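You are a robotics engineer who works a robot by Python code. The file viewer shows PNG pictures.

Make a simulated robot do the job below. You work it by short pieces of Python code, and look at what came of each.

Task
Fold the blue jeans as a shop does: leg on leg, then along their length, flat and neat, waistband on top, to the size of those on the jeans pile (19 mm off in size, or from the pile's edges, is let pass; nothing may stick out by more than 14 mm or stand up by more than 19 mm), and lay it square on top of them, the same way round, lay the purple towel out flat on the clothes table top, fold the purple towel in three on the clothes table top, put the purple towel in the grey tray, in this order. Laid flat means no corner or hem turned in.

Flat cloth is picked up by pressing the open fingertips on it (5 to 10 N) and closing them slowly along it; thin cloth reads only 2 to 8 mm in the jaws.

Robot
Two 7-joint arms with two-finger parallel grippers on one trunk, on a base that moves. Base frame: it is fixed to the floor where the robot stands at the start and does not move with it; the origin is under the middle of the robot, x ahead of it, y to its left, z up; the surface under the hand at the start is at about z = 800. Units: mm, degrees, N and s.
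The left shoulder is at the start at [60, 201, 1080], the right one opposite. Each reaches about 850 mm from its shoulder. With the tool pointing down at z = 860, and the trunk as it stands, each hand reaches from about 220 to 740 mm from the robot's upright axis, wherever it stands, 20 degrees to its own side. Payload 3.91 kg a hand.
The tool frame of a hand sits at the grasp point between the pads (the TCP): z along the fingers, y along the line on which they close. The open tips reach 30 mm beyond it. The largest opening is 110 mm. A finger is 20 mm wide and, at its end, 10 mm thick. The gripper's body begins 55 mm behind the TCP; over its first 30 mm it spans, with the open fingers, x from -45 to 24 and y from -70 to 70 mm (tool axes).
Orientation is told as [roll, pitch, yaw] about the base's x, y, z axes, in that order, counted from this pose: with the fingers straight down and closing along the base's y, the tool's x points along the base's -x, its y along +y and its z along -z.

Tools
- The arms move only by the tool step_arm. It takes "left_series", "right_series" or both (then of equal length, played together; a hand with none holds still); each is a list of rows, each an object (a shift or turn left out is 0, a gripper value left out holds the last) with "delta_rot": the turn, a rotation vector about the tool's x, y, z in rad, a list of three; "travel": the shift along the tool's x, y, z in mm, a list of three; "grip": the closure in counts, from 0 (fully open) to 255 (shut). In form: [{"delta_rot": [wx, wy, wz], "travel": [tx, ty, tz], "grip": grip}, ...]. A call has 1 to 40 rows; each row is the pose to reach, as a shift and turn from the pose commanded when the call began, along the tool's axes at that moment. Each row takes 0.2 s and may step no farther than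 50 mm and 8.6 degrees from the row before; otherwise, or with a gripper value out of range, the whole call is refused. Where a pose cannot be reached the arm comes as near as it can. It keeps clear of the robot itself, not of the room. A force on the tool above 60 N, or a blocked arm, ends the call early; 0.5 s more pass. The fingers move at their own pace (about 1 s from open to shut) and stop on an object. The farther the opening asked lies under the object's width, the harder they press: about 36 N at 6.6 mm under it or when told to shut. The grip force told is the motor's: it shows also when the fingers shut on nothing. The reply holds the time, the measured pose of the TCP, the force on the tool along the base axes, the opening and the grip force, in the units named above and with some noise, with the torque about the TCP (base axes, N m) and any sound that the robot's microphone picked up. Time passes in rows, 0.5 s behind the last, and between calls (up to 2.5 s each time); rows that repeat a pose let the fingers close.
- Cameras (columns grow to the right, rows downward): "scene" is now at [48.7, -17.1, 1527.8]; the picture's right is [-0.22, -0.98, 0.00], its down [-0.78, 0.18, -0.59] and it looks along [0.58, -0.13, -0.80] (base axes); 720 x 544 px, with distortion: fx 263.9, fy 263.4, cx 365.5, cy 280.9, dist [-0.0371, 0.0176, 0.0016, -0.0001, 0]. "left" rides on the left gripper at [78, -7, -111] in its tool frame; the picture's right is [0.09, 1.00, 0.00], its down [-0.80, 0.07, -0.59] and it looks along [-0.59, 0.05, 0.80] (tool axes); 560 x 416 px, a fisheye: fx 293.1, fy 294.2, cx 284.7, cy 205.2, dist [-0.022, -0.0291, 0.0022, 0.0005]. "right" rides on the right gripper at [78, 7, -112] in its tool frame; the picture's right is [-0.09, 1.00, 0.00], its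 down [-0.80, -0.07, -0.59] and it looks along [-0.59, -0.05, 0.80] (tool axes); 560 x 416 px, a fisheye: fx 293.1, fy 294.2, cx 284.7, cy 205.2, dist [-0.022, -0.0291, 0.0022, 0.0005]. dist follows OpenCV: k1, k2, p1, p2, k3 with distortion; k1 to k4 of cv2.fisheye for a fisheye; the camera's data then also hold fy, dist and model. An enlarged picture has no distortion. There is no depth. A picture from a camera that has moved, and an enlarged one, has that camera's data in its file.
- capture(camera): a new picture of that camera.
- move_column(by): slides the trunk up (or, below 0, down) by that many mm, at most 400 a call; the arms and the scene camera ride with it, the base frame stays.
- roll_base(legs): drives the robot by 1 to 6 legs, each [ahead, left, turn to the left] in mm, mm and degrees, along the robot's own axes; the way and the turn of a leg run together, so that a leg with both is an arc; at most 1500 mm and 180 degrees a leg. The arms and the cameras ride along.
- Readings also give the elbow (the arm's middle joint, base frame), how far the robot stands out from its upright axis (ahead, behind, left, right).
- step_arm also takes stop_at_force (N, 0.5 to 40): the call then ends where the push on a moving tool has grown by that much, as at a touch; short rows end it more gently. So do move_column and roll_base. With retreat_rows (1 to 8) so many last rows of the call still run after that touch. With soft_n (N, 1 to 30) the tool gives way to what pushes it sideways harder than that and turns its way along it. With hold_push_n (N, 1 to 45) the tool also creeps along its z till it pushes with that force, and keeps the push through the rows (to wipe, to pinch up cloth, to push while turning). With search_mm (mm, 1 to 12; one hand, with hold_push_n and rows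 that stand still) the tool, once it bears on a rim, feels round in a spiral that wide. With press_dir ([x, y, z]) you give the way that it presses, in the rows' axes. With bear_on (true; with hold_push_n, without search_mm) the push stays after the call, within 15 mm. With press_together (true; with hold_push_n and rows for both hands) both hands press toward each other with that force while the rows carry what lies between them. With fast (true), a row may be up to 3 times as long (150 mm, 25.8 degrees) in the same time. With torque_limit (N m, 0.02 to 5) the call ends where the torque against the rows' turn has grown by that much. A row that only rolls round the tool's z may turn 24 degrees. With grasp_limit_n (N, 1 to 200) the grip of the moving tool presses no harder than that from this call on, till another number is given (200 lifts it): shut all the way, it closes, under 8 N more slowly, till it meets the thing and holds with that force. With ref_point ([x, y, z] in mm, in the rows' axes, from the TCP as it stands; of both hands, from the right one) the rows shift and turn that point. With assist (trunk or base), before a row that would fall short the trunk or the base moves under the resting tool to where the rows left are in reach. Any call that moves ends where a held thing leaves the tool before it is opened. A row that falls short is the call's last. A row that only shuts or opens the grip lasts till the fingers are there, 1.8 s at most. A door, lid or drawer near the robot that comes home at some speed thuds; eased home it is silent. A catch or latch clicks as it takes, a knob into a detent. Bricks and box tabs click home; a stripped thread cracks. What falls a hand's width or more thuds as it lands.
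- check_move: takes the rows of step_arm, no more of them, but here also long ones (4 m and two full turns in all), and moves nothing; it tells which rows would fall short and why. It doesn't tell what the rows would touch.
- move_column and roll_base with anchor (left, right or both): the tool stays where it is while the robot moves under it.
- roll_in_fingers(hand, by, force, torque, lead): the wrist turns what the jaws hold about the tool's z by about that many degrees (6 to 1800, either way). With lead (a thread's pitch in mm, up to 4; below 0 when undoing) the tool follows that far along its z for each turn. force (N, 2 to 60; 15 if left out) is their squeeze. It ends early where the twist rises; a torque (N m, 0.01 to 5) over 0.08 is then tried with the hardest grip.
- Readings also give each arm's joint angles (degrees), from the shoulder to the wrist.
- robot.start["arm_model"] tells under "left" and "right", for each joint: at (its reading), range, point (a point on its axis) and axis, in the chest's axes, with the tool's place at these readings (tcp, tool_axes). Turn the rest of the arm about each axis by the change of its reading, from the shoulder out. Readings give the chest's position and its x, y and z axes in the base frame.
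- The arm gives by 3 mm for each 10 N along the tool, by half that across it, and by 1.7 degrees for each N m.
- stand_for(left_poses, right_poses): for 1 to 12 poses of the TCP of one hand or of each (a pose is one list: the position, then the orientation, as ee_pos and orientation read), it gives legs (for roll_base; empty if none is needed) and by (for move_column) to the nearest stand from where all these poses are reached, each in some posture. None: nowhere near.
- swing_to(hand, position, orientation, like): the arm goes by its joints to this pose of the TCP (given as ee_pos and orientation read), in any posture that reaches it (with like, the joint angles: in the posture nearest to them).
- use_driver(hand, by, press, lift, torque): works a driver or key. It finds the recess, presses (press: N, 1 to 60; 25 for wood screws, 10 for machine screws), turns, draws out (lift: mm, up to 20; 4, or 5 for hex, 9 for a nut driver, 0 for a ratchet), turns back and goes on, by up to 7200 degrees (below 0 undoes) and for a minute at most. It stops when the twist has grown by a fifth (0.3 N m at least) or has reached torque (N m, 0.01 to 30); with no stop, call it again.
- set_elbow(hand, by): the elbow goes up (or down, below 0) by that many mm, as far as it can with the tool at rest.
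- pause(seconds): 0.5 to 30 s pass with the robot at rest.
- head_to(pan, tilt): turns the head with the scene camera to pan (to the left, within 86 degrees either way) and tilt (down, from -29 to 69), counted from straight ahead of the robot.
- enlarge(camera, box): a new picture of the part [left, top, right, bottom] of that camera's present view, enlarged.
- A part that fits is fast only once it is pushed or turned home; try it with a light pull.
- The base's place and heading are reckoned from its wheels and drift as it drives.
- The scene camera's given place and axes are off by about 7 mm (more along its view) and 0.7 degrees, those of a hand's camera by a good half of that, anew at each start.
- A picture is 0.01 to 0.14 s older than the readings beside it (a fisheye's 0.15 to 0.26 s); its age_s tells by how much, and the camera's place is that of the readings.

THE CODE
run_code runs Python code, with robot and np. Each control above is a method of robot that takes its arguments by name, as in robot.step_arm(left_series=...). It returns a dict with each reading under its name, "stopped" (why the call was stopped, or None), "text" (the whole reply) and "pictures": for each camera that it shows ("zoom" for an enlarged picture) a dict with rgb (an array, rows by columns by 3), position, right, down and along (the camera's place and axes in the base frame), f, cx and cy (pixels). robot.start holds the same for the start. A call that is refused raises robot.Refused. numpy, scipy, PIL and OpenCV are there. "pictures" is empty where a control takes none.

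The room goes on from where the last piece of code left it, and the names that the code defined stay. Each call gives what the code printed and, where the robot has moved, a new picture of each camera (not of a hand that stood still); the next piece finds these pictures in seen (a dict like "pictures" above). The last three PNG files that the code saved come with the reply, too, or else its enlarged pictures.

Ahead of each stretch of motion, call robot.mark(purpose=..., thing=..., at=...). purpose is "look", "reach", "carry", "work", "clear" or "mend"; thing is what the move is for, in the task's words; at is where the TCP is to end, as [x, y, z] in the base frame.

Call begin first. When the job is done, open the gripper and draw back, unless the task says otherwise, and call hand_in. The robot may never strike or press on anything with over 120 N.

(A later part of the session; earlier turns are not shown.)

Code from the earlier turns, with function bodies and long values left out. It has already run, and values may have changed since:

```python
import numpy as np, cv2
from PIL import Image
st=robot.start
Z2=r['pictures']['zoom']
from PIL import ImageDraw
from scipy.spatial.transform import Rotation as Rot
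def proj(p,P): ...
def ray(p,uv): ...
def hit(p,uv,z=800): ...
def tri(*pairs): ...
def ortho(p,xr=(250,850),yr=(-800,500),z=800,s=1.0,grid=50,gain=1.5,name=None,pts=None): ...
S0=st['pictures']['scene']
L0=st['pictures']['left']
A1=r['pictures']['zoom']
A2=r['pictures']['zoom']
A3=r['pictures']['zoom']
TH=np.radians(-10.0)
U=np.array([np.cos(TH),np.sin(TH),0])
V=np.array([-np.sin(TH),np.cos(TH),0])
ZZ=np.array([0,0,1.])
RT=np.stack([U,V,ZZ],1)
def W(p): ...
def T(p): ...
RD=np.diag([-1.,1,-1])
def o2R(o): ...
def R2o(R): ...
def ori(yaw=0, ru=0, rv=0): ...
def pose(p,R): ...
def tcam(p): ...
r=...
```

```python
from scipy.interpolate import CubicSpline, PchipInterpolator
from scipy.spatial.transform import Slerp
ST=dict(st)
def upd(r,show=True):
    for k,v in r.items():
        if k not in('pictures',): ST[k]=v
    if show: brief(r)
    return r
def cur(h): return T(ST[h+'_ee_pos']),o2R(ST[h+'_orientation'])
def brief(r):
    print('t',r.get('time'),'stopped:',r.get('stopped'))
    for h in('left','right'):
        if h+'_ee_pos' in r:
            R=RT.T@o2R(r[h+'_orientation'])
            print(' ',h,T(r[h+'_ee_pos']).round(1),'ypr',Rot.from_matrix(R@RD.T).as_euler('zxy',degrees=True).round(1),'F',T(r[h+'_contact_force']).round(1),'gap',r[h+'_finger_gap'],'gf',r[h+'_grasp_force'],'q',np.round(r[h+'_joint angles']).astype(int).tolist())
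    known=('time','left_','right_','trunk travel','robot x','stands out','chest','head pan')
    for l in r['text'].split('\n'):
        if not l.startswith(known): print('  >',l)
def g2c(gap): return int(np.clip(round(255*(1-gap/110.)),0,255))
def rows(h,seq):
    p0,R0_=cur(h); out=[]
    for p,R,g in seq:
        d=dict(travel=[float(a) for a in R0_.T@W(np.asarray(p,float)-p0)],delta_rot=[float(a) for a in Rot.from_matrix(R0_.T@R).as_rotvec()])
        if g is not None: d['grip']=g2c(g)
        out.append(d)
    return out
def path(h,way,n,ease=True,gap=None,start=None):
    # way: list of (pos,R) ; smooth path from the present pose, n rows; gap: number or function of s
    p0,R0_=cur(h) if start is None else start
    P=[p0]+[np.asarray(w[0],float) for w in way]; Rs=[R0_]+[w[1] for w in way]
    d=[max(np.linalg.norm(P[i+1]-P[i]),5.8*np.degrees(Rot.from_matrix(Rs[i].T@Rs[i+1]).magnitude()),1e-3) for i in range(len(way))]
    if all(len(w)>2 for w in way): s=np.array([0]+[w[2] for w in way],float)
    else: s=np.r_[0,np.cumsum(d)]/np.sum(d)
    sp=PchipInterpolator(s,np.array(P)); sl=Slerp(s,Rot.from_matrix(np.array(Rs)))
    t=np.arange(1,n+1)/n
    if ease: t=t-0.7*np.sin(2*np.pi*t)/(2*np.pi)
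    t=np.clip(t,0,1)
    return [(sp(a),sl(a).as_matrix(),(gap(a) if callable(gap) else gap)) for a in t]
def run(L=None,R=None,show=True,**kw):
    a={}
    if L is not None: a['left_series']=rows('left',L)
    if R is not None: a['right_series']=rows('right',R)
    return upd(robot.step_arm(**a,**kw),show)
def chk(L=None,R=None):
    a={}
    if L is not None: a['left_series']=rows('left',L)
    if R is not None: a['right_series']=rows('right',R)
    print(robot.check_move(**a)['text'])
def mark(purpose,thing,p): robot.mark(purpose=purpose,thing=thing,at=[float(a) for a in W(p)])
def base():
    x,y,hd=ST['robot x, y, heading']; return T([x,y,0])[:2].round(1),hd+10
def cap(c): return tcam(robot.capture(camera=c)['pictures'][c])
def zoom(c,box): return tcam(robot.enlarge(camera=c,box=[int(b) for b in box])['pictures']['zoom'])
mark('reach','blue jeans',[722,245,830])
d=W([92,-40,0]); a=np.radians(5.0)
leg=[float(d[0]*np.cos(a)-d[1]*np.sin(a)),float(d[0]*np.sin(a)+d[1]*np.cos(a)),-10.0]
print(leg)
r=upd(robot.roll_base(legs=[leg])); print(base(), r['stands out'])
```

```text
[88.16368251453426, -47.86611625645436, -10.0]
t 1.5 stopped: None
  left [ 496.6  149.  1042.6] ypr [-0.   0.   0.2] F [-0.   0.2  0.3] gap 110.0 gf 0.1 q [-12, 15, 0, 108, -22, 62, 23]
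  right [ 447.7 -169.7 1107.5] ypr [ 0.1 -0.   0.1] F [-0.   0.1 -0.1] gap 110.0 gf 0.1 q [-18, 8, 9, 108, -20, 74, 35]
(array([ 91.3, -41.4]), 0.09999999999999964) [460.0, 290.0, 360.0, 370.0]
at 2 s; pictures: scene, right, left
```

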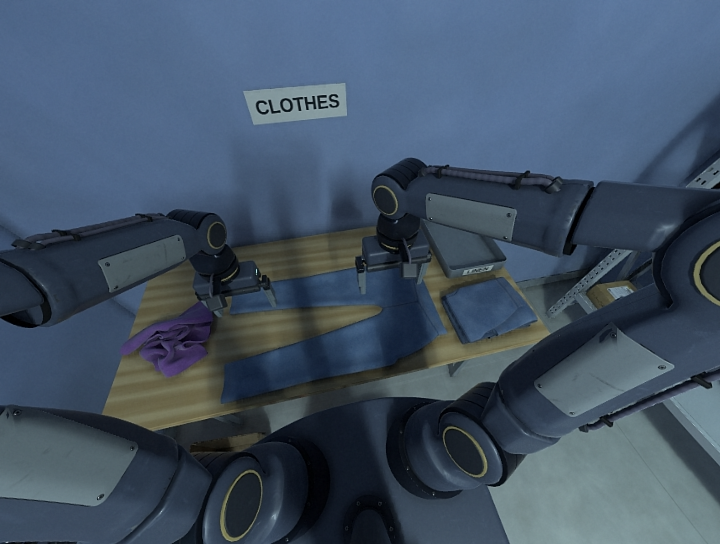

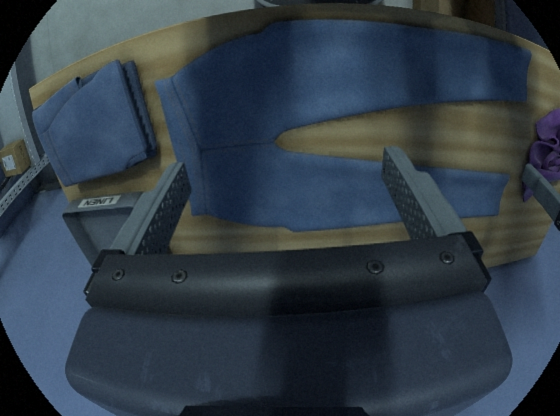

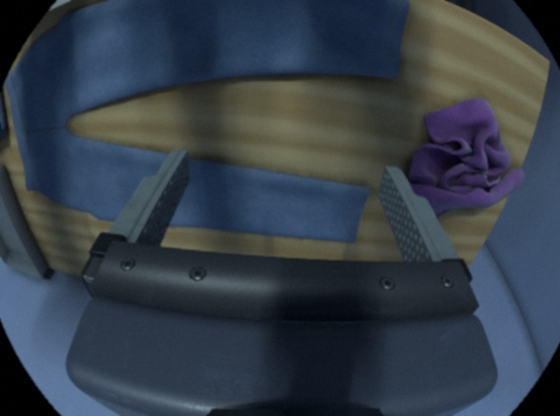

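```python
S1,R1,L1=[tcam(seen[c]) for c in('scene','right','left')]
ortho(R1,xr=(320,800),yr=(-700,400),z=802,s=1.3,name='a.png')
ortho(L1,xr=(320,800),yr=(-450,650),z=802,s=1.3,name='b.png')
ortho(S1,xr=(320,800),yr=(-700,400),z=802,s=1.3,name='c.png')
print('near hem inner',tri((L1,(398,78)),(R1,(526,102))), tri((L1,(398,78)),(tcam(L0),(287,161))))
print('far hem inner',tri((L1,(367,187)),(R1,(506,174))))
print('far hem outer',tri((L1,(355,241)),(R1,(497,214))))
print('crotch',tri((L1,(68,125)),(R1,(276,141))))
```

```text
near hem inner (array([468.9, 287.4, 806.7]), array([1.8, 1.8])) (array([466.7, 287.4, 805. ]), array([1., 1.]))
far hem inner (array([639.5, 287.2, 793.1]), array([1.2, 1.2]))
far hem outer (array([738.5, 289.7, 805. ]), array([0.9, 0.9]))
crotch (array([ 555. , -192.1,  794.4]), array([0.3, 0.3]))
at 2 s; pictures: a.png, b.png, c.png
```

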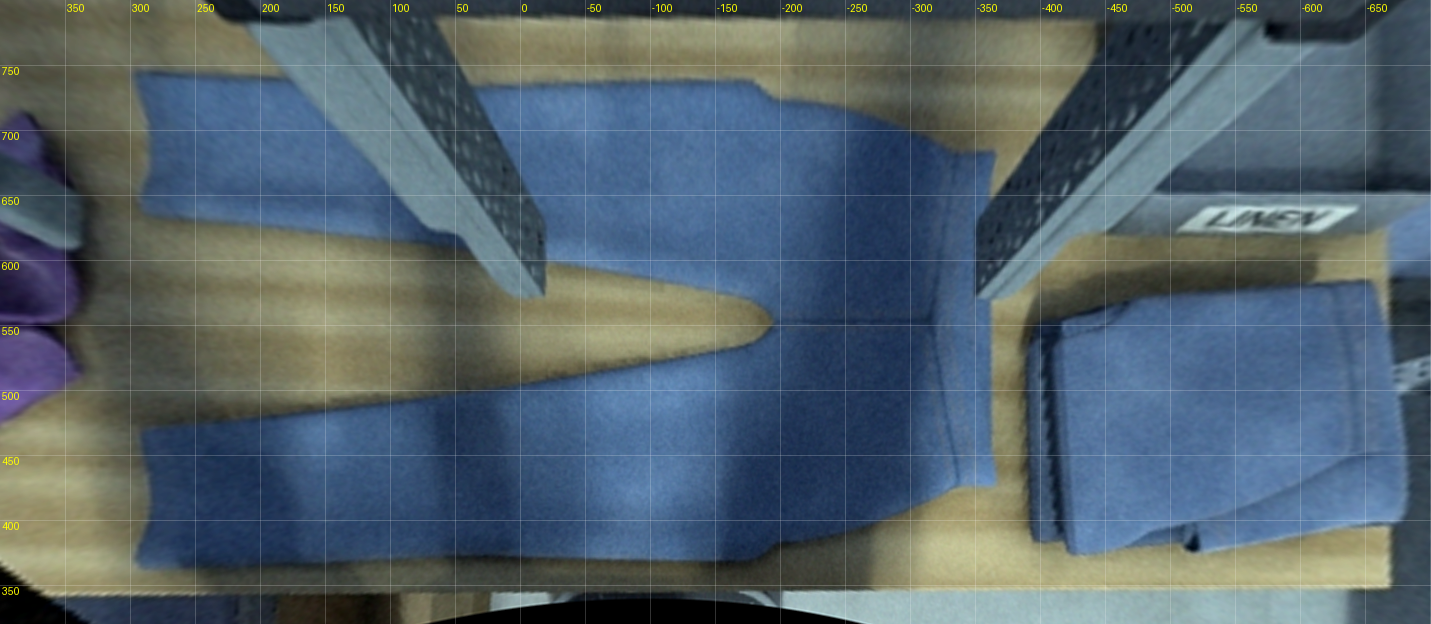

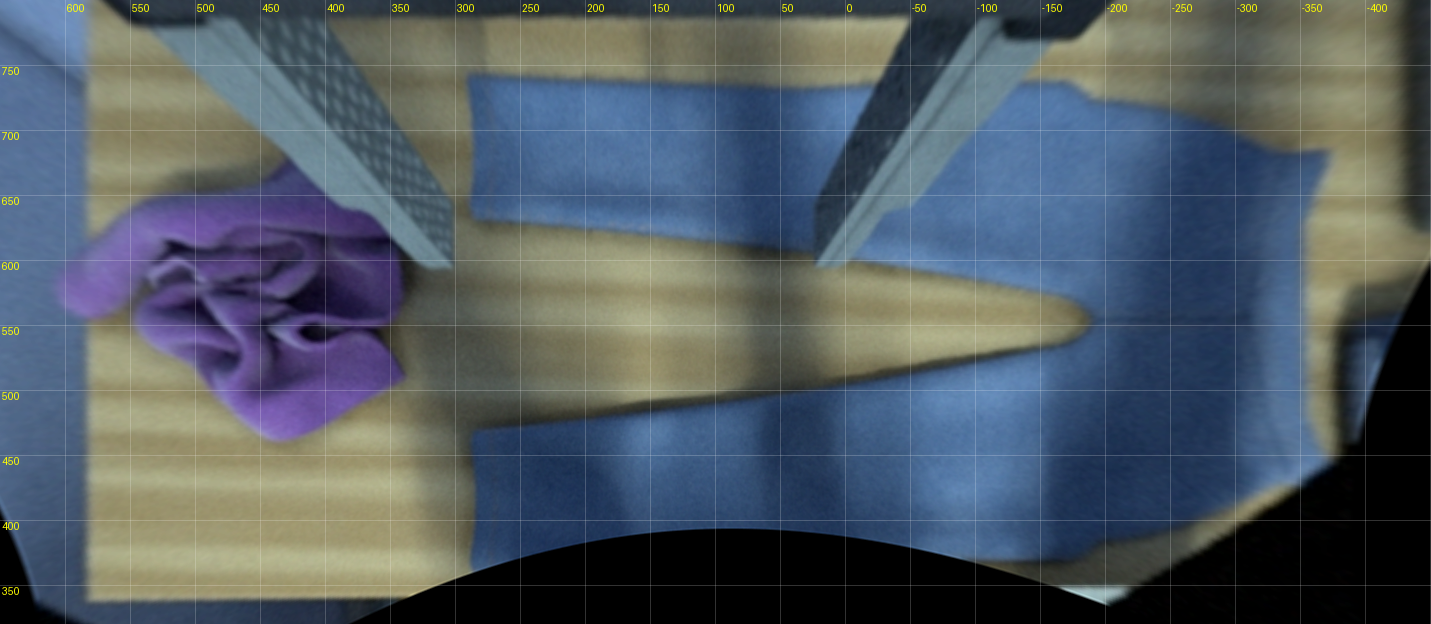

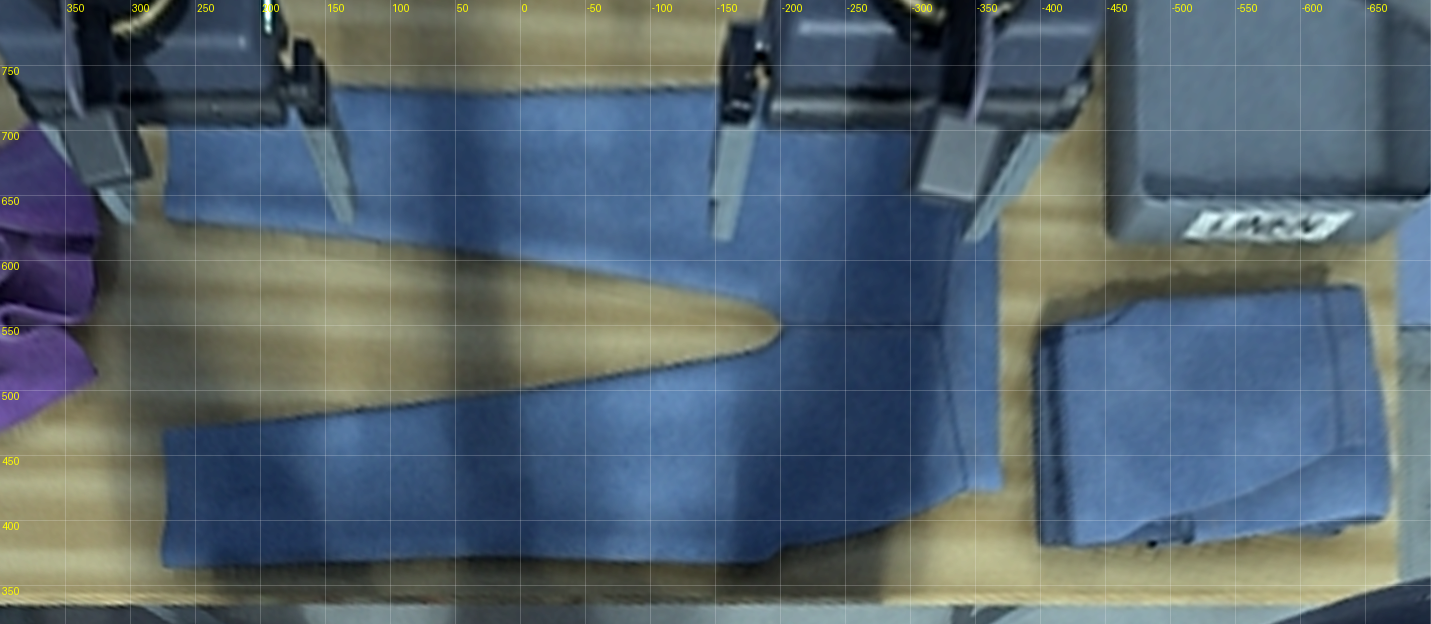

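```python
pL=np.array([725,255,868.]); pR=np.array([682,-300,868.])
L=path('left',[(pL+[-25,-10,45],ori(-80),.75),(pL,ori(-90),1)],20,gap=lambda s:110-74*min(1,s*1.5))
R=path('right',[(pR+[-25,15,50],ori(80),.75),(pR,ori(90),1)],20,gap=lambda s:110-74*min(1,s*1.5))
chk(L,R)
mark('reach','blue jeans, far leg',pL-[0,0,36])
r=run(L,R)
```

```text
every row is in reach
Traceback (most recent call last):
  File "code10", line 7, in <module>
    r=run(L,R)
  File "code8", line 44, in run
    return upd(robot.step_arm(**a,**kw),show)
               ~~~~~~~~~~~~~~^^^^^^^^^^
Refused: row 10 steps farther than a row can; nothing moved
at 2 s; pictures: scene
```

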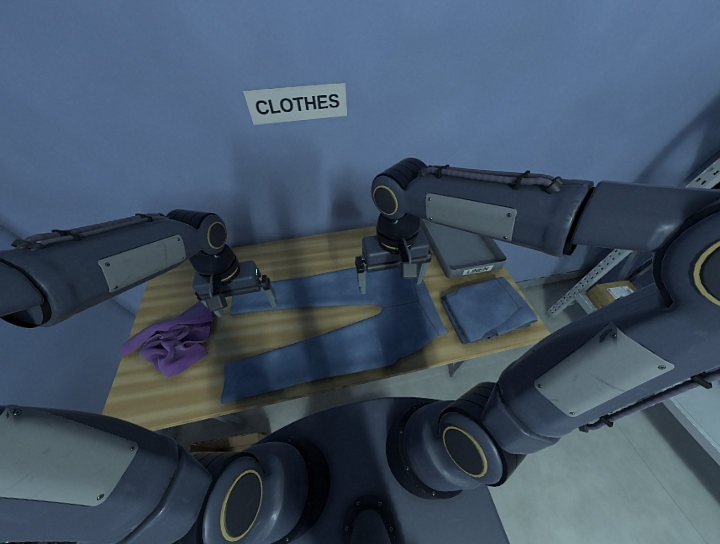

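```python
def steps(h,seq):
    p,R_=cur(h); m=[0,0]
    for q,Q,g in seq:
        m=[max(m[0],np.linalg.norm(q-p)),max(m[1],np.degrees(Rot.from_matrix(R_.T@Q).magnitude()))]; p,R_=q,Q
    return m
def plan(Lw=None,Rw=None,gL=None,gR=None,nmin=3,vmax=45,wmax=8.2,ease=True):
    for n in range(nmin,41):
        L=path('left',Lw,n,ease,gL) if Lw else None
        R=path('right',Rw,n,ease,gR) if Rw else None
        ok=True
        for h,s in(('left',L),('right',R)):
            if s:
                m=steps(h,s); ok&=(m[0]<=vmax and m[1]<=wmax)
        if ok: return L,R
    raise Exception('too long')
g=lambda s:110-74*min(1,s*1.5)
L,R=plan([(pL+[-25,-10,45],ori(-75),.75),(pL,ori(-90),1)],[(pR+[-25,15,50],ori(75),.75),(pR,ori(90),1)],g,g)
print(len(L))
r=run(L,R)
```

```text
21
t 6.8 stopped: None
  left [723.2 255.2 868.7] ypr [-89.8  -0.1  -0.1] F [-0.   0.1  0.5] gap 36.1 gf 0.0 q [14, 61, 12, 56, -34, 65, -84]
  right [ 680.7 -299.8  869.4] ypr [89.7 -0.1  0.1] F [-0.1  0.2 -0.1] gap 35.8 gf 0.0 q [14, 55, 13, 71, -37, 58, -75]
  > left joints allow a turn about the tool's z of: [90.0, -290.0]
  > right joints allow a turn about the tool's z of: [300.0, -110.0]
at 7 s; pictures: scene, right, left
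```

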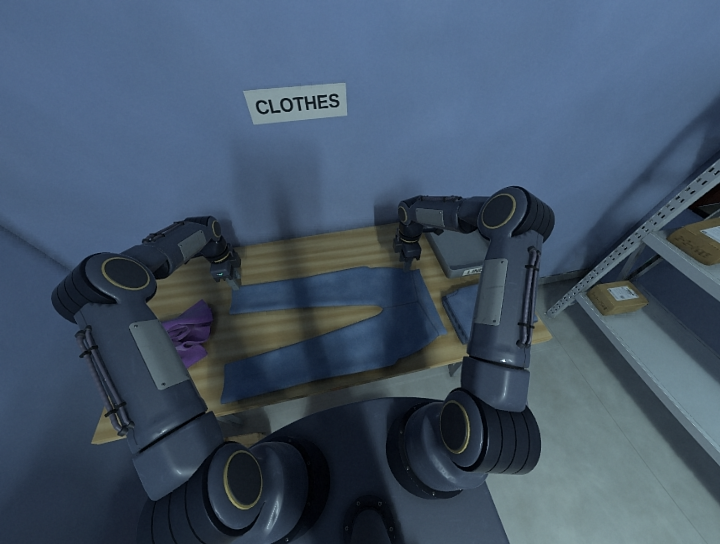

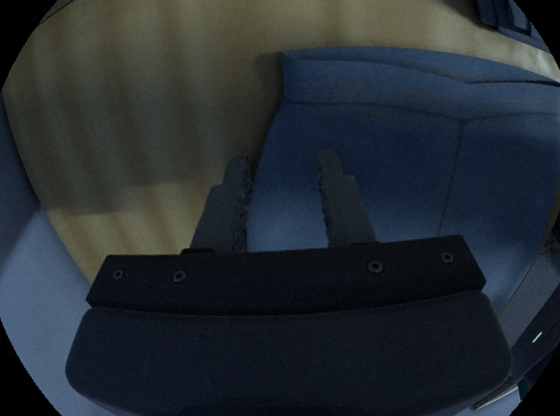

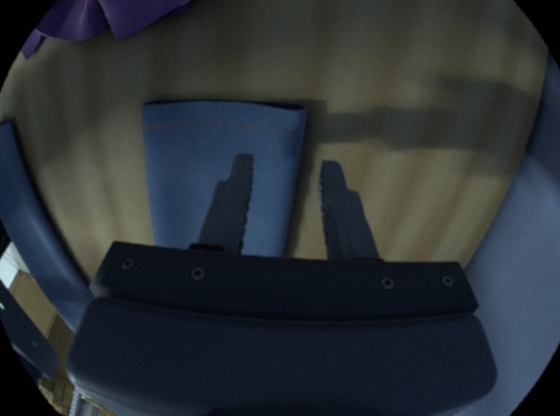

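```python
S2,R2,L2=[tcam(seen[c]) for c in('scene','right','left')]
def tips(h,gap=None):
    p,R_=cur(h); R_=RT.T@R_; g=ST[h+'_finger_gap'] if gap is None else gap
    return np.array([p+R_@np.array([x,s*(g/2+t),30]) for s in(-1,1) for x in(-10,10) for t in(0,10)])
def show(p,pts,name,s=2,gain=1.8,box=None):
    im=np.clip(p['rgb'].astype(float)*gain,0,255).astype(np.uint8)
    box=box or [0,0,im.shape[1],im.shape[0]]
    I=Image.fromarray(im).crop(box); I=I.resize((int(I.width*s),int(I.height*s)),Image.BICUBIC); D=ImageDraw.Draw(I)
    if pts is not None and len(pts):
        for u,v in proj(p,pts):
            u=(u+.5-box[0])*s; v=(v+.5-box[1])*s; D.ellipse([u-2,v-2,u+2,v+2],fill=(255,0,0))
    if name: I.save(name)
    return I
def hcat(ims,name):
    I=Image.new('RGB',(sum(i.width for i in ims),max(i.height for i in ims))); x=0
    for i in ims: I.paste(i,(x,0)); x+=i.width
    I.save(name)
hcat([show(L2,tips('left'),None,4,2.5,[200,90,380,260]),show(R2,tips('right'),None,4,2.5,[200,90,380,260])],'a.png')
ortho(L2,xr=(600,800),yr=(170,370),z=804,s=3,name='l.png',grid=20,gain=2,pts=tips('left'))
ortho(R2,xr=(520,760),yr=(-420,-220),z=804,s=3,name='r.png',grid=20,gain=2,pts=tips('right'))
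hcat([Image.open('l.png'),Image.open('r.png')],'b.png')
import os; os.remove('l.png'); os.remove('r.png')
print('far hem outer',tri((L2,(305,107)),(L1,(355,241))),'inner',tri((L2,(143,103)),(L1,(367,187))))
print('junction',tri((R2,(463,119)),(R1,(201,149))))
```

```text
far hem outer (array([731.6, 285. , 812.9]), array([1.8, 1.8])) inner (array([629.1, 281.1, 807.9]), array([0.1, 0.1]))
junction (array([ 550.9, -312.4,  805. ]), array([0.3, 0.3]))
at 7 s; pictures: a.png, b.png
```

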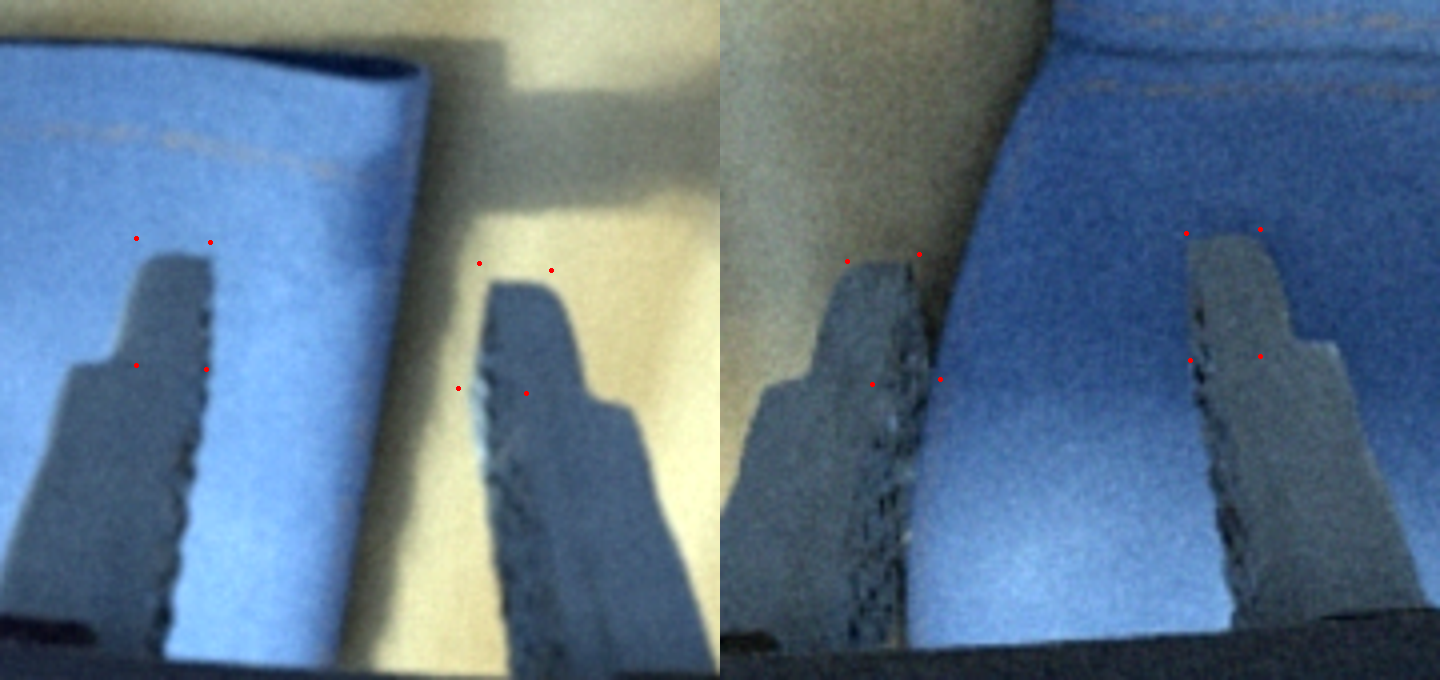

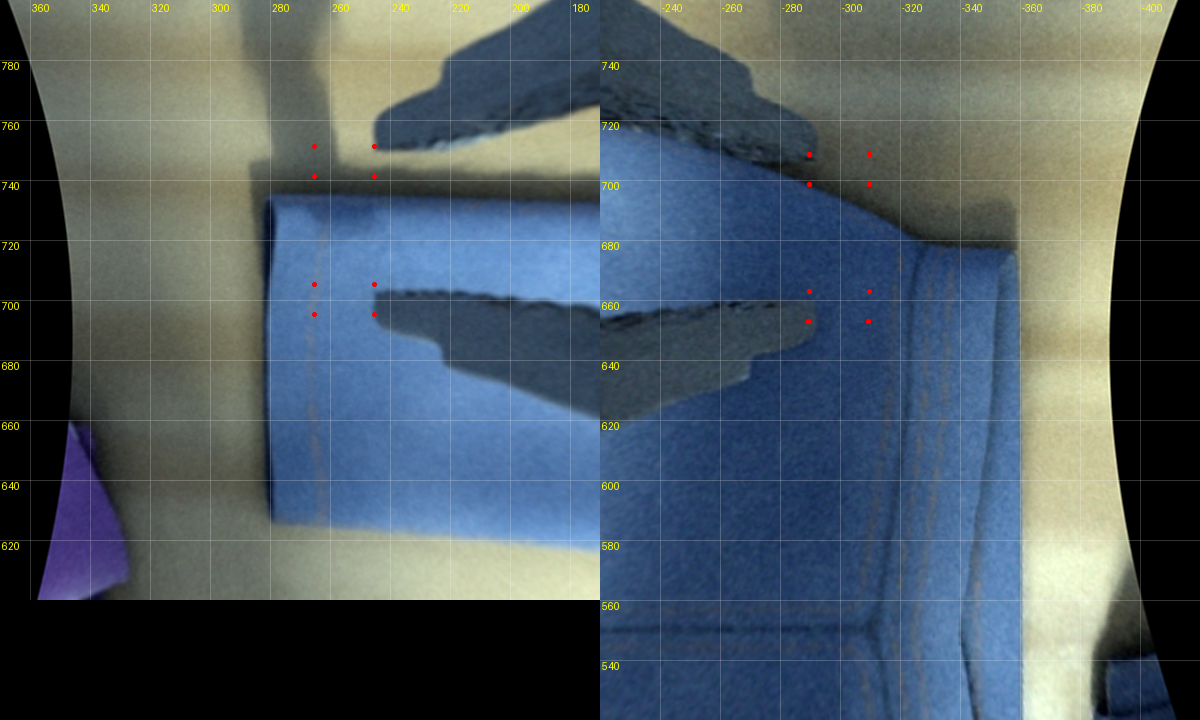

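```python
pL=np.array([718,255,843.]); pR=np.array([679,-300,843.])
L,R=plan([(pL,ori(-90))],[(pR,ori(90))],nmin=4)
r=run(L,R,show=False)
L=[(pL,ori(-90),None)]*7; R=[(pR,ori(90),None)]*7
r=run(L,R,hold_push_n=7)
```

```text
t 9.6 stopped: None
  left [718.2 255.  832.5] ypr [-89.8   0.3   0. ] F [-1.1 -0.7  7.9] gap 36.1 gf 0.9 q [15, 64, 11, 56, -35, 61, -83]
  right [ 679.1 -299.7  832.7] ypr [90.2 -0.2 -0.1] F [-0.5  0.   8.4] gap 35.8 gf 0.1 q [14, 59, 12, 71, -38, 54, -74]
  > left joints allow a turn about the tool's z of: [100.0, -290.0]
  > right joints allow a turn about the tool's z of: [300.0, -110.0]
at 10 s; pictures: scene, right, left
```

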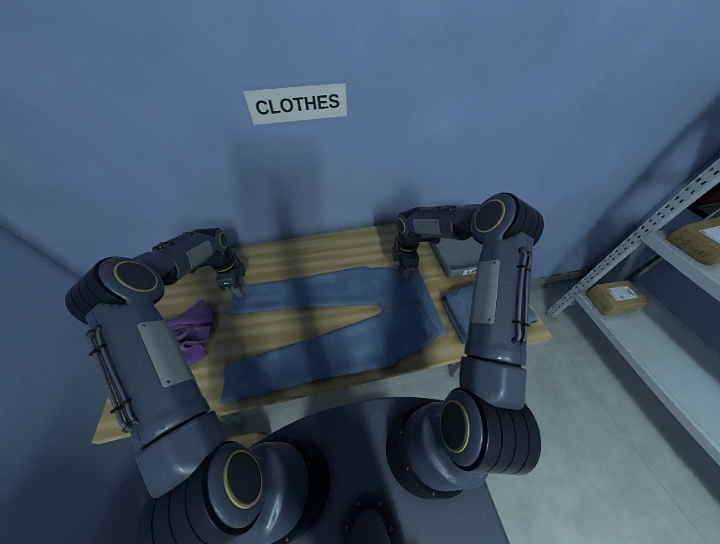

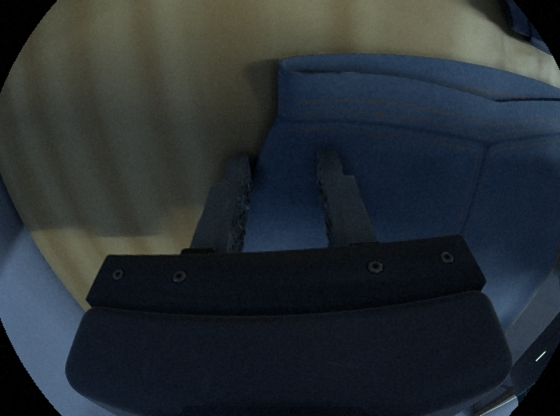

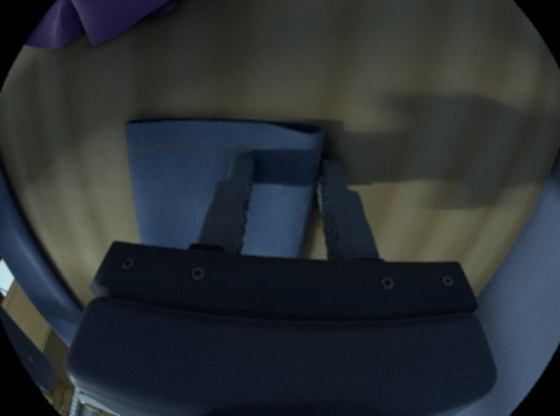

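```python
def pinch_rows(h,shift,n=8,gend=0,extra=3):
    p,R_=cur(h); g0=ST[h+'_finger_gap']; out=[]
    for i in range(1,n+1):
        out.append((p+np.asarray(shift,float)*i/n,R_,g0+(gend-g0)*i/n))
    return out+[out[-1]]*extra
r=run(pinch_rows('left',[-15,0,0]),pinch_rows('right',[-15,0,0]),hold_push_n=7)
def handviews(name='a.png',box=(160,80,400,260),hs=('left','right'),gain=2.2,s=3):
    hcat([show(cap(h),None,None,s,gain,list(box)) for h in hs],name)
handviews()
```

```text
t 12.1 stopped: None
  left [704.5 254.3 832.8] ypr [-89.8   0.1  -0.4] F [ 2.1 -0.9  6.9] gap 7.3 gf 19.1 q [16, 62, 11, 62, -35, 58, -81]
  right [ 665.4 -298.8  833.5] ypr [90.1  0.2 -0.8] F [2.4 1.3 7. ] gap 7.6 gf 17.2 q [15, 56, 12, 76, -39, 51, -73]
  > left joints allow a turn about the tool's z of: [100.0, -290.0]
  > right joints allow a turn about the tool's z of: [300.0, -110.0]
at 12 s; pictures: scene, right, left, a.png
```

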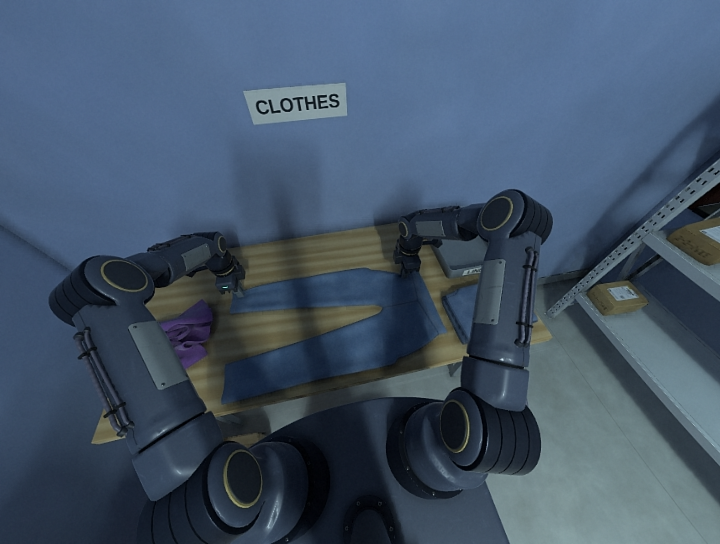

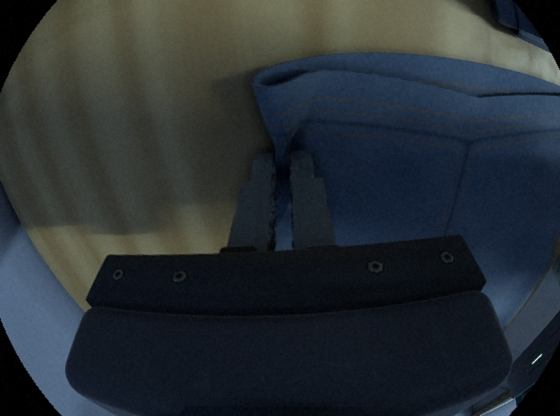

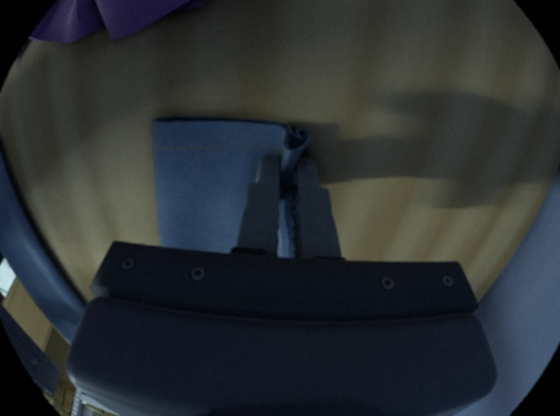

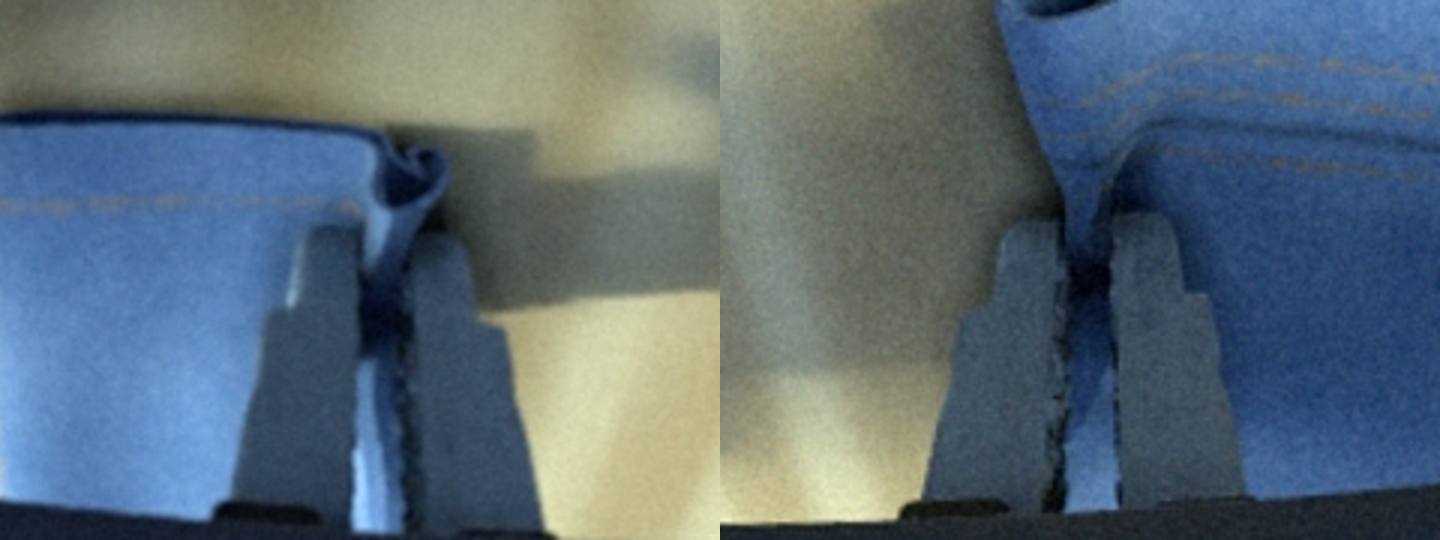

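```python
def tcp_from_tip(tip,R_): return np.asarray(tip,float)-30*(RT.T@R_)[:,2]
UC=550.
def legarc(h,angs,tilt_end):
    a,b,v,yaw={'left':(154,135,255,-90),'right':(115,96,-299,90)}[h]
    out=[]
    for t in angs:
        tl=-tilt_end*min(1,t/100.)
        R_=ori(yaw,0,tl); c=np.cos(np.radians(t)); s=np.sin(np.radians(t))
        tip=[UC+a*c if c>0 else UC+(a-6)*c,v,803+b*s+(9*(t/180.))]
        out.append((tcp_from_tip(tip,R_),R_,0))
    return out
angs=np.linspace(0,180,19)[1:]
for te in (25,35,45):
    print(te); chk(legarc('left',angs,te),legarc('right',angs,te))
```

```text
25
every row is in reach
35
every row is in reach
45
left hand would fall short: row 14, 15, 16, 17, 18 (row 14: joint 4 at its end (1 is at the shoulder); short by 8.0 mm and 0.0 degrees; another posture of the arm reaches the last pose; with assist the robot looks for a place from which the rows are in reach)
at 12 s; pictures: scene
```

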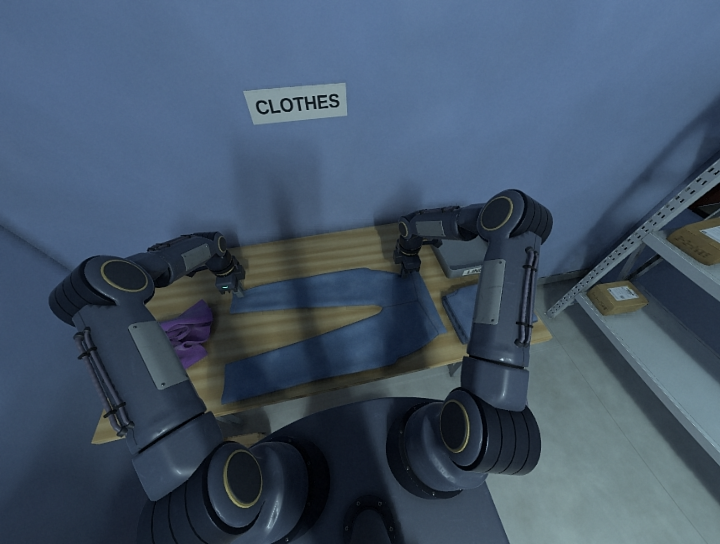

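```python
mark('work','blue jeans, leg on leg',[400,255,838])
angs=[3,8,15,24,34,45,57,69,81,93,104,114,122,127,130]
r=run(legarc('left',angs,35),legarc('right',angs,35))
Z=zoom('scene',[190,230,490,430])
```

```text
t 16.6 stopped: None
  left [437.4 254.9 936.1] ypr [-89.9  -0.  -34.2] F [-0.1 -1.5 -0.1] gap 4.5 gf 9.8 q [46, 8, 22, 145, -161, 13, 39]
  right [ 462.2 -299.4  906.1] ypr [ 90.3   0.1 -34.3] F [ 0.2  1.8 -0.3] gap 4.2 gf 36.2 q [30, 21, 15, 144, -155, 26, 39]
  > left joints allow a turn about the tool's z of: [210.0, -200.0]
  > right joints allow a turn about the tool's z of: [220.0, -220.0]
at 17 s; pictures: scene, right, left, 034_zoom.png
```

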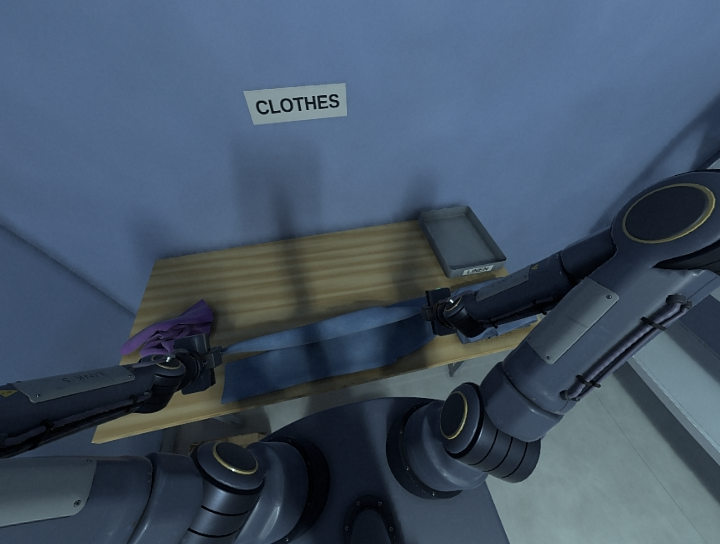

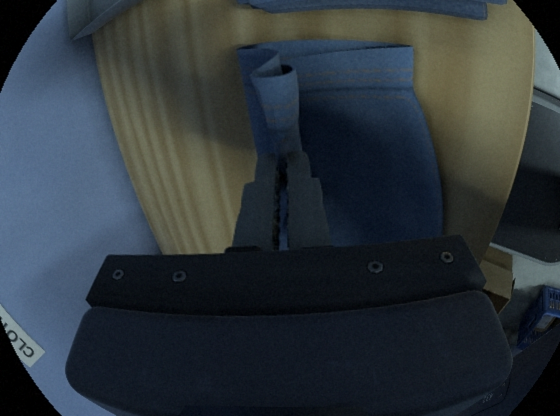

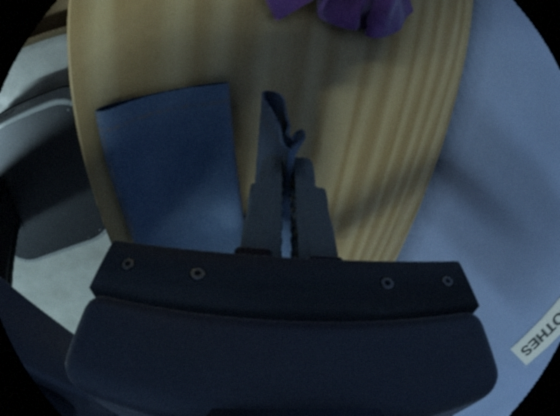

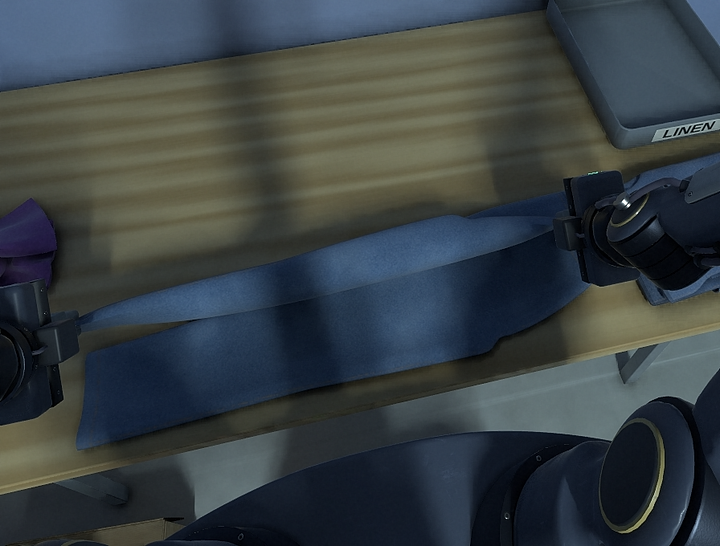

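```python
S3,R3,L3=[tcam(seen[c]) for c in('scene','right','left')]
def zshow(p,name,gain=1.7,pts=None): return show(p,pts,name,1,gain)
Za=zoom('scene',[300,270,450,390]); Zb=zoom('right',[200,20,440,200]); Zc=zoom('left',[80,60,340,260])
zshow(Za,'a.png'); hcat([zshow(Zb,None,2),zshow(Zc,None,2)],'b.png')
ortho(L3,xr=(320,600),yr=(150,350),z=803,s=2.5,name='c.png',grid=20,gain=2); I1=Image.open('c.png').copy()
ortho(R3,xr=(320,600),yr=(-420,-220),z=803,s=2.5,name='c.png',grid=20,gain=2); hcat([I1,Image.open('c.png').copy()],'c.png')
```

```text
at 18 s; pictures: a.png, b.png, c.png
```

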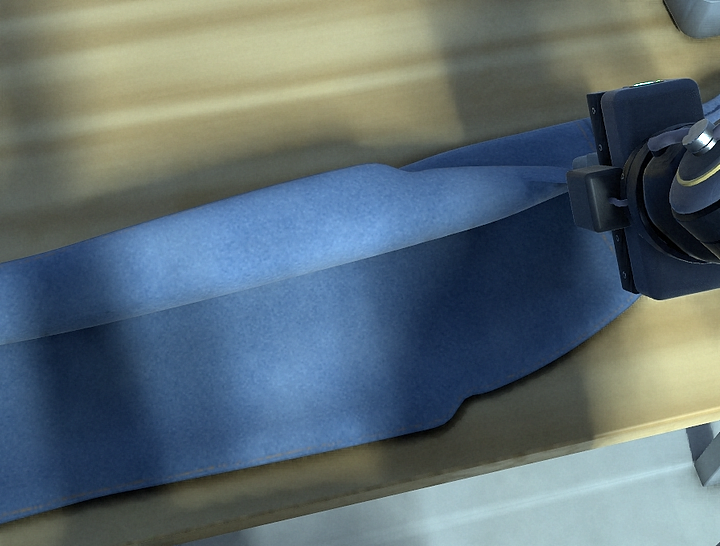

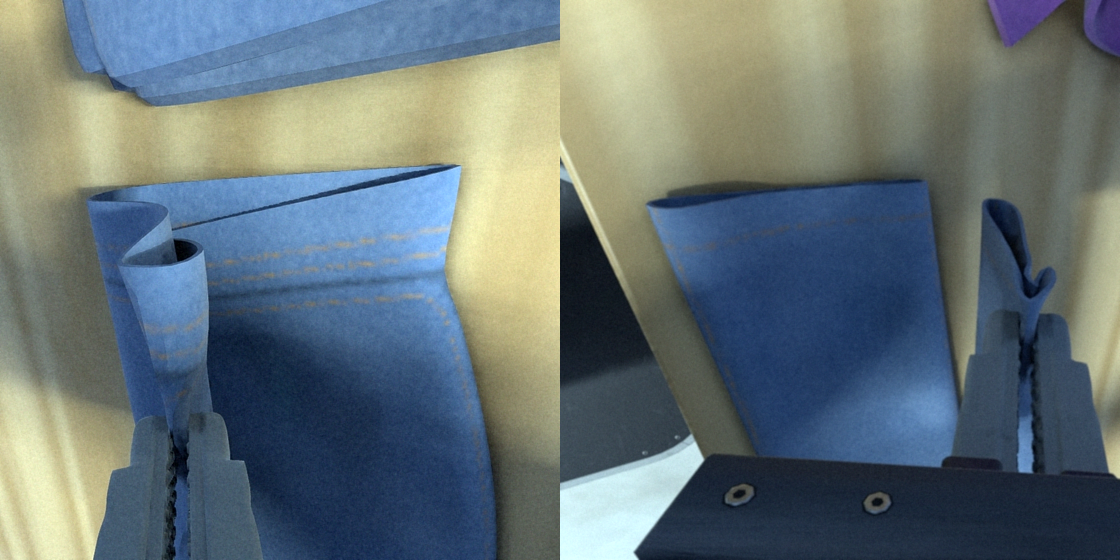

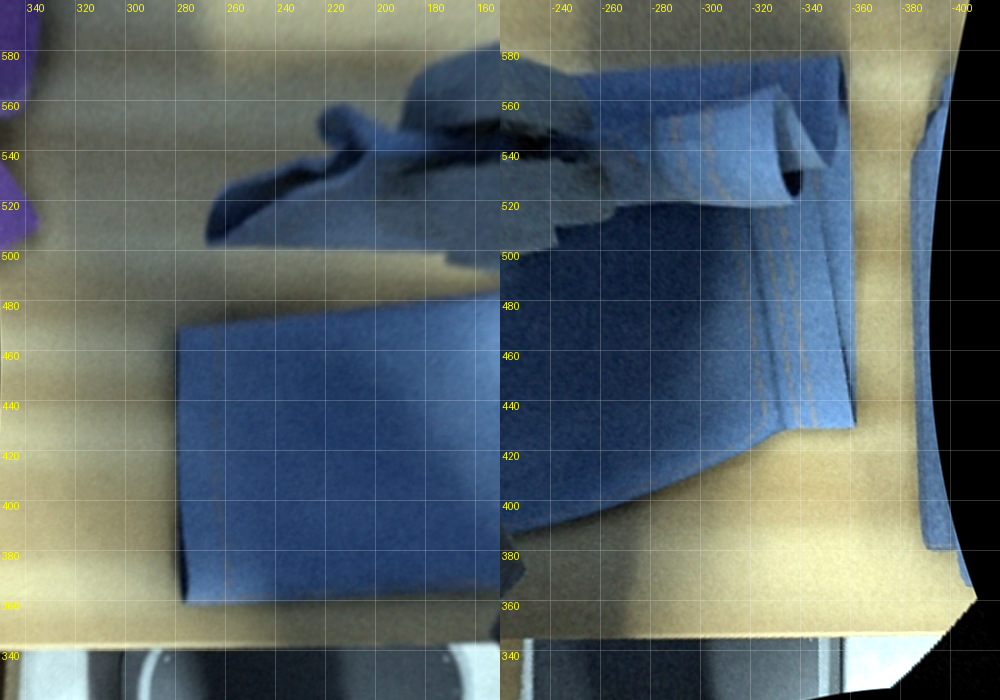

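```python
RLe=ori(-90,0,-35); RRe=ori(90,0,-35)
Lw=[(tcp_from_tip([428,253,868],RLe),RLe,.5),(tcp_from_tip([399,252,816],RLe),RLe,1)]
Rw=[(tcp_from_tip([460,-297,852],RRe),RRe,.5),(tcp_from_tip([445,-296,816],RRe),RRe,1)]
L,R=plan(Lw,Rw,nmin=8)
r=run(L,R)
Za=zoom('scene',[200,260,460,420]); Zb=zoom('right',[160,20,440,200]); Zc=zoom('left',[160,60,420,260])
zshow(Za,'a.png'); hcat([zshow(Zb,None,2),zshow(Zc,None,2)],'b.png')
```

```text
t 20.2 stopped: None
  left [381.6 253.6 840.3] ypr [-90.3   0.1 -35.1] F [-0.6  0.3  0.9] gap 4.5 gf 9.6 q [91, 52, 50, 152, -163, 48, 2]
  right [ 427.8 -296.3  839.6] ypr [ 89.8  -0.1 -35.2] F [-0.4  0.1  1.3] gap 4.2 gf 35.8 q [56, 45, 31, 148, -164, 51, 29]
  > left joints allow a turn about the tool's z of: [170.0, -110.0]
  > right joints allow a turn about the tool's z of: [80.0, -200.0]
at 20 s; pictures: scene, right, left, a.png, b.png
```

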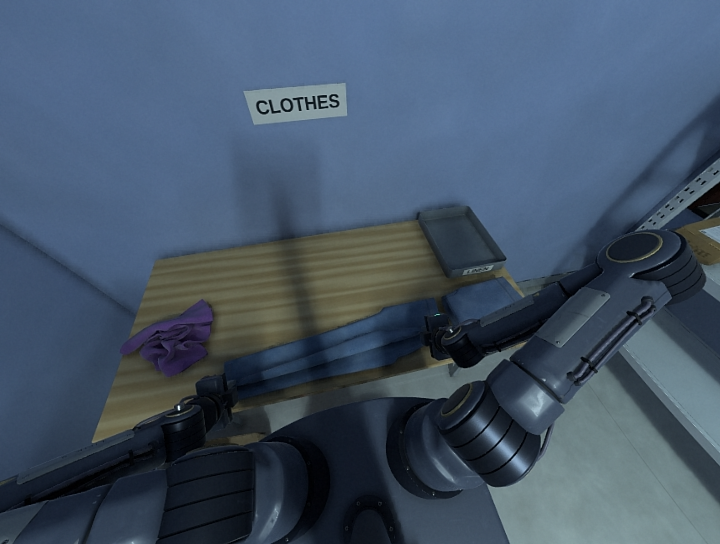

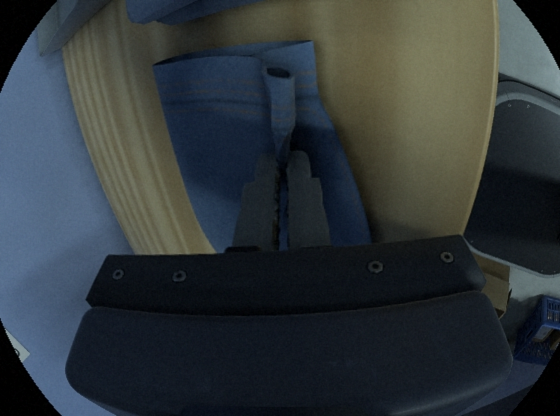

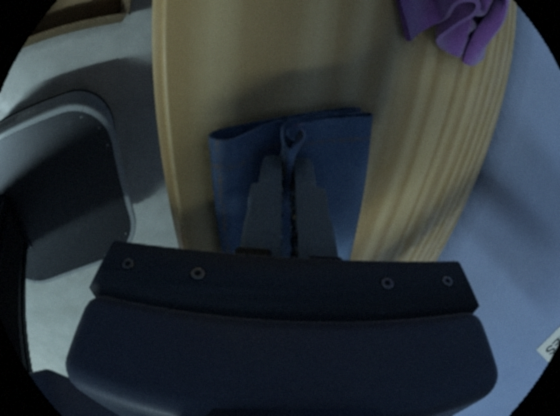

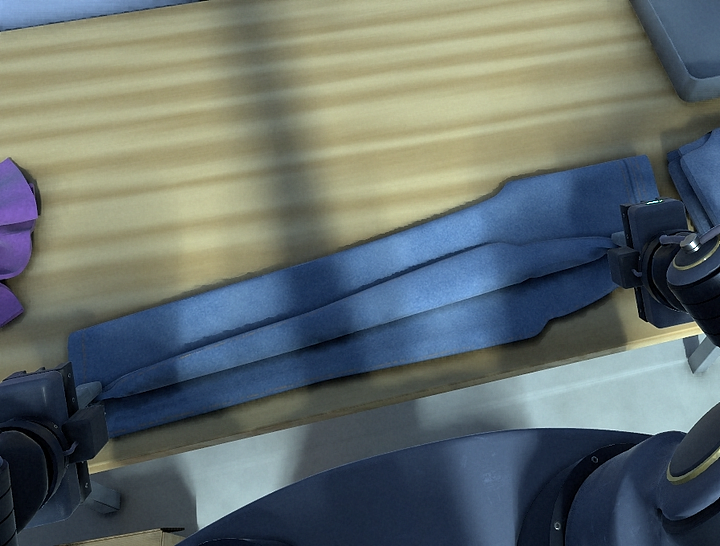

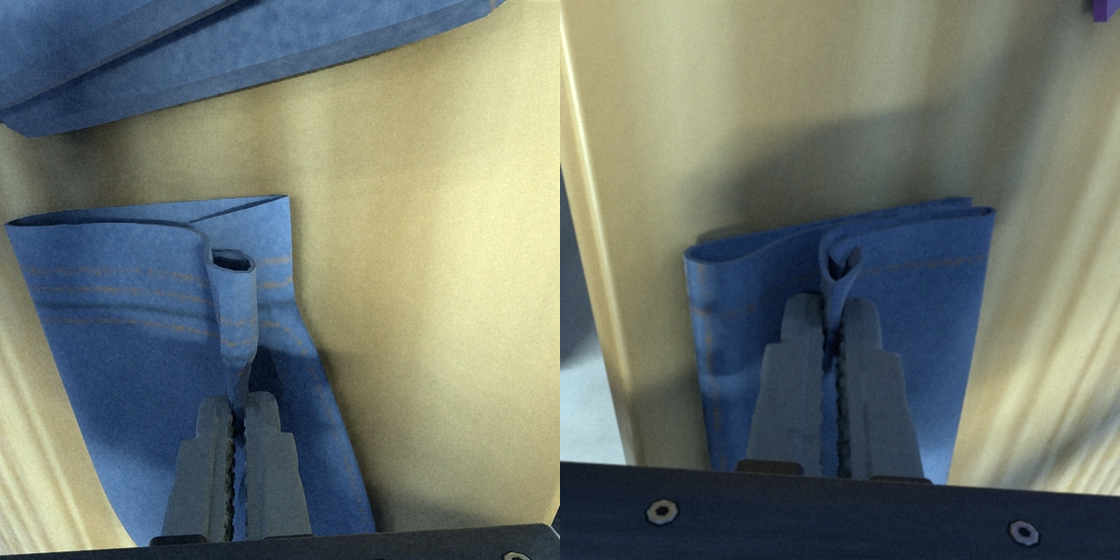

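```python
def seq_tip(yaw,items,axis='rv'):
    out=[]
    for tip,tl,g in items:
        R_=ori(yaw,0,tl) if axis=='rv' else ori(yaw,tl,0)
        out.append((tcp_from_tip(tip,R_),R_,g))
    return out
L=seq_tip(-90,[([396,254,816],-33,0),([394,254,816],-31,0),([394,254,817],-30,16),([394,254,817],-29,16),([392,254,818],-27,16),([384,254,820],-23,16),([374,254,822],-19,16),([364,254,825],-15,16),([357,254,834],-11,16),([357,254,852],-7,22),([365,254,876],-3,30),([378,254,895],0,36),([385,254,902],0,36)])
R=seq_tip(90,[([443,-296,816],-33,0),([441,-296,816],-31,0),([441,-296,817],-30,16),([441,-296,817],-29,16),([439,-296,818],-27,16),([431,-296,820],-23,16),([421,-296,822],-19,16),([411,-296,825],-15,16),([404,-296,834],-11,16),([402,-296,852],-7,22),([404,-296,876],-3,30),([408,-296,895],0,36),([410,-296,902],0,36)])
chk(L,R)
mark('clear','blue jeans',[385,254,932])
r=run(L,R)
Za=zoom('scene',[200,260,460,420]); zshow(Za,'a.png')
```

```text
every row is in reach
t 23.4 stopped: None
  left [384.6 253.  931.7] ypr [-90.    0.   -0.4] F [-0.1  0.2  0.1] gap 35.6 gf 0.0 q [67, 15, 57, 134, -50, 44, -64]
  right [ 410.  -294.9  932.5] ypr [89.9  0.   0.1] F [-0.1  0.1  0. ] gap 35.6 gf 0.0 q [31, 15, 26, 131, -42, 42, -61]
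  > left joints allow a turn about the tool's z of: [130.0, -250.0]
  > right joints allow a turn about the tool's z of: [340.0, -130.0]
at 23 s; pictures: scene, right, left, a.png
```

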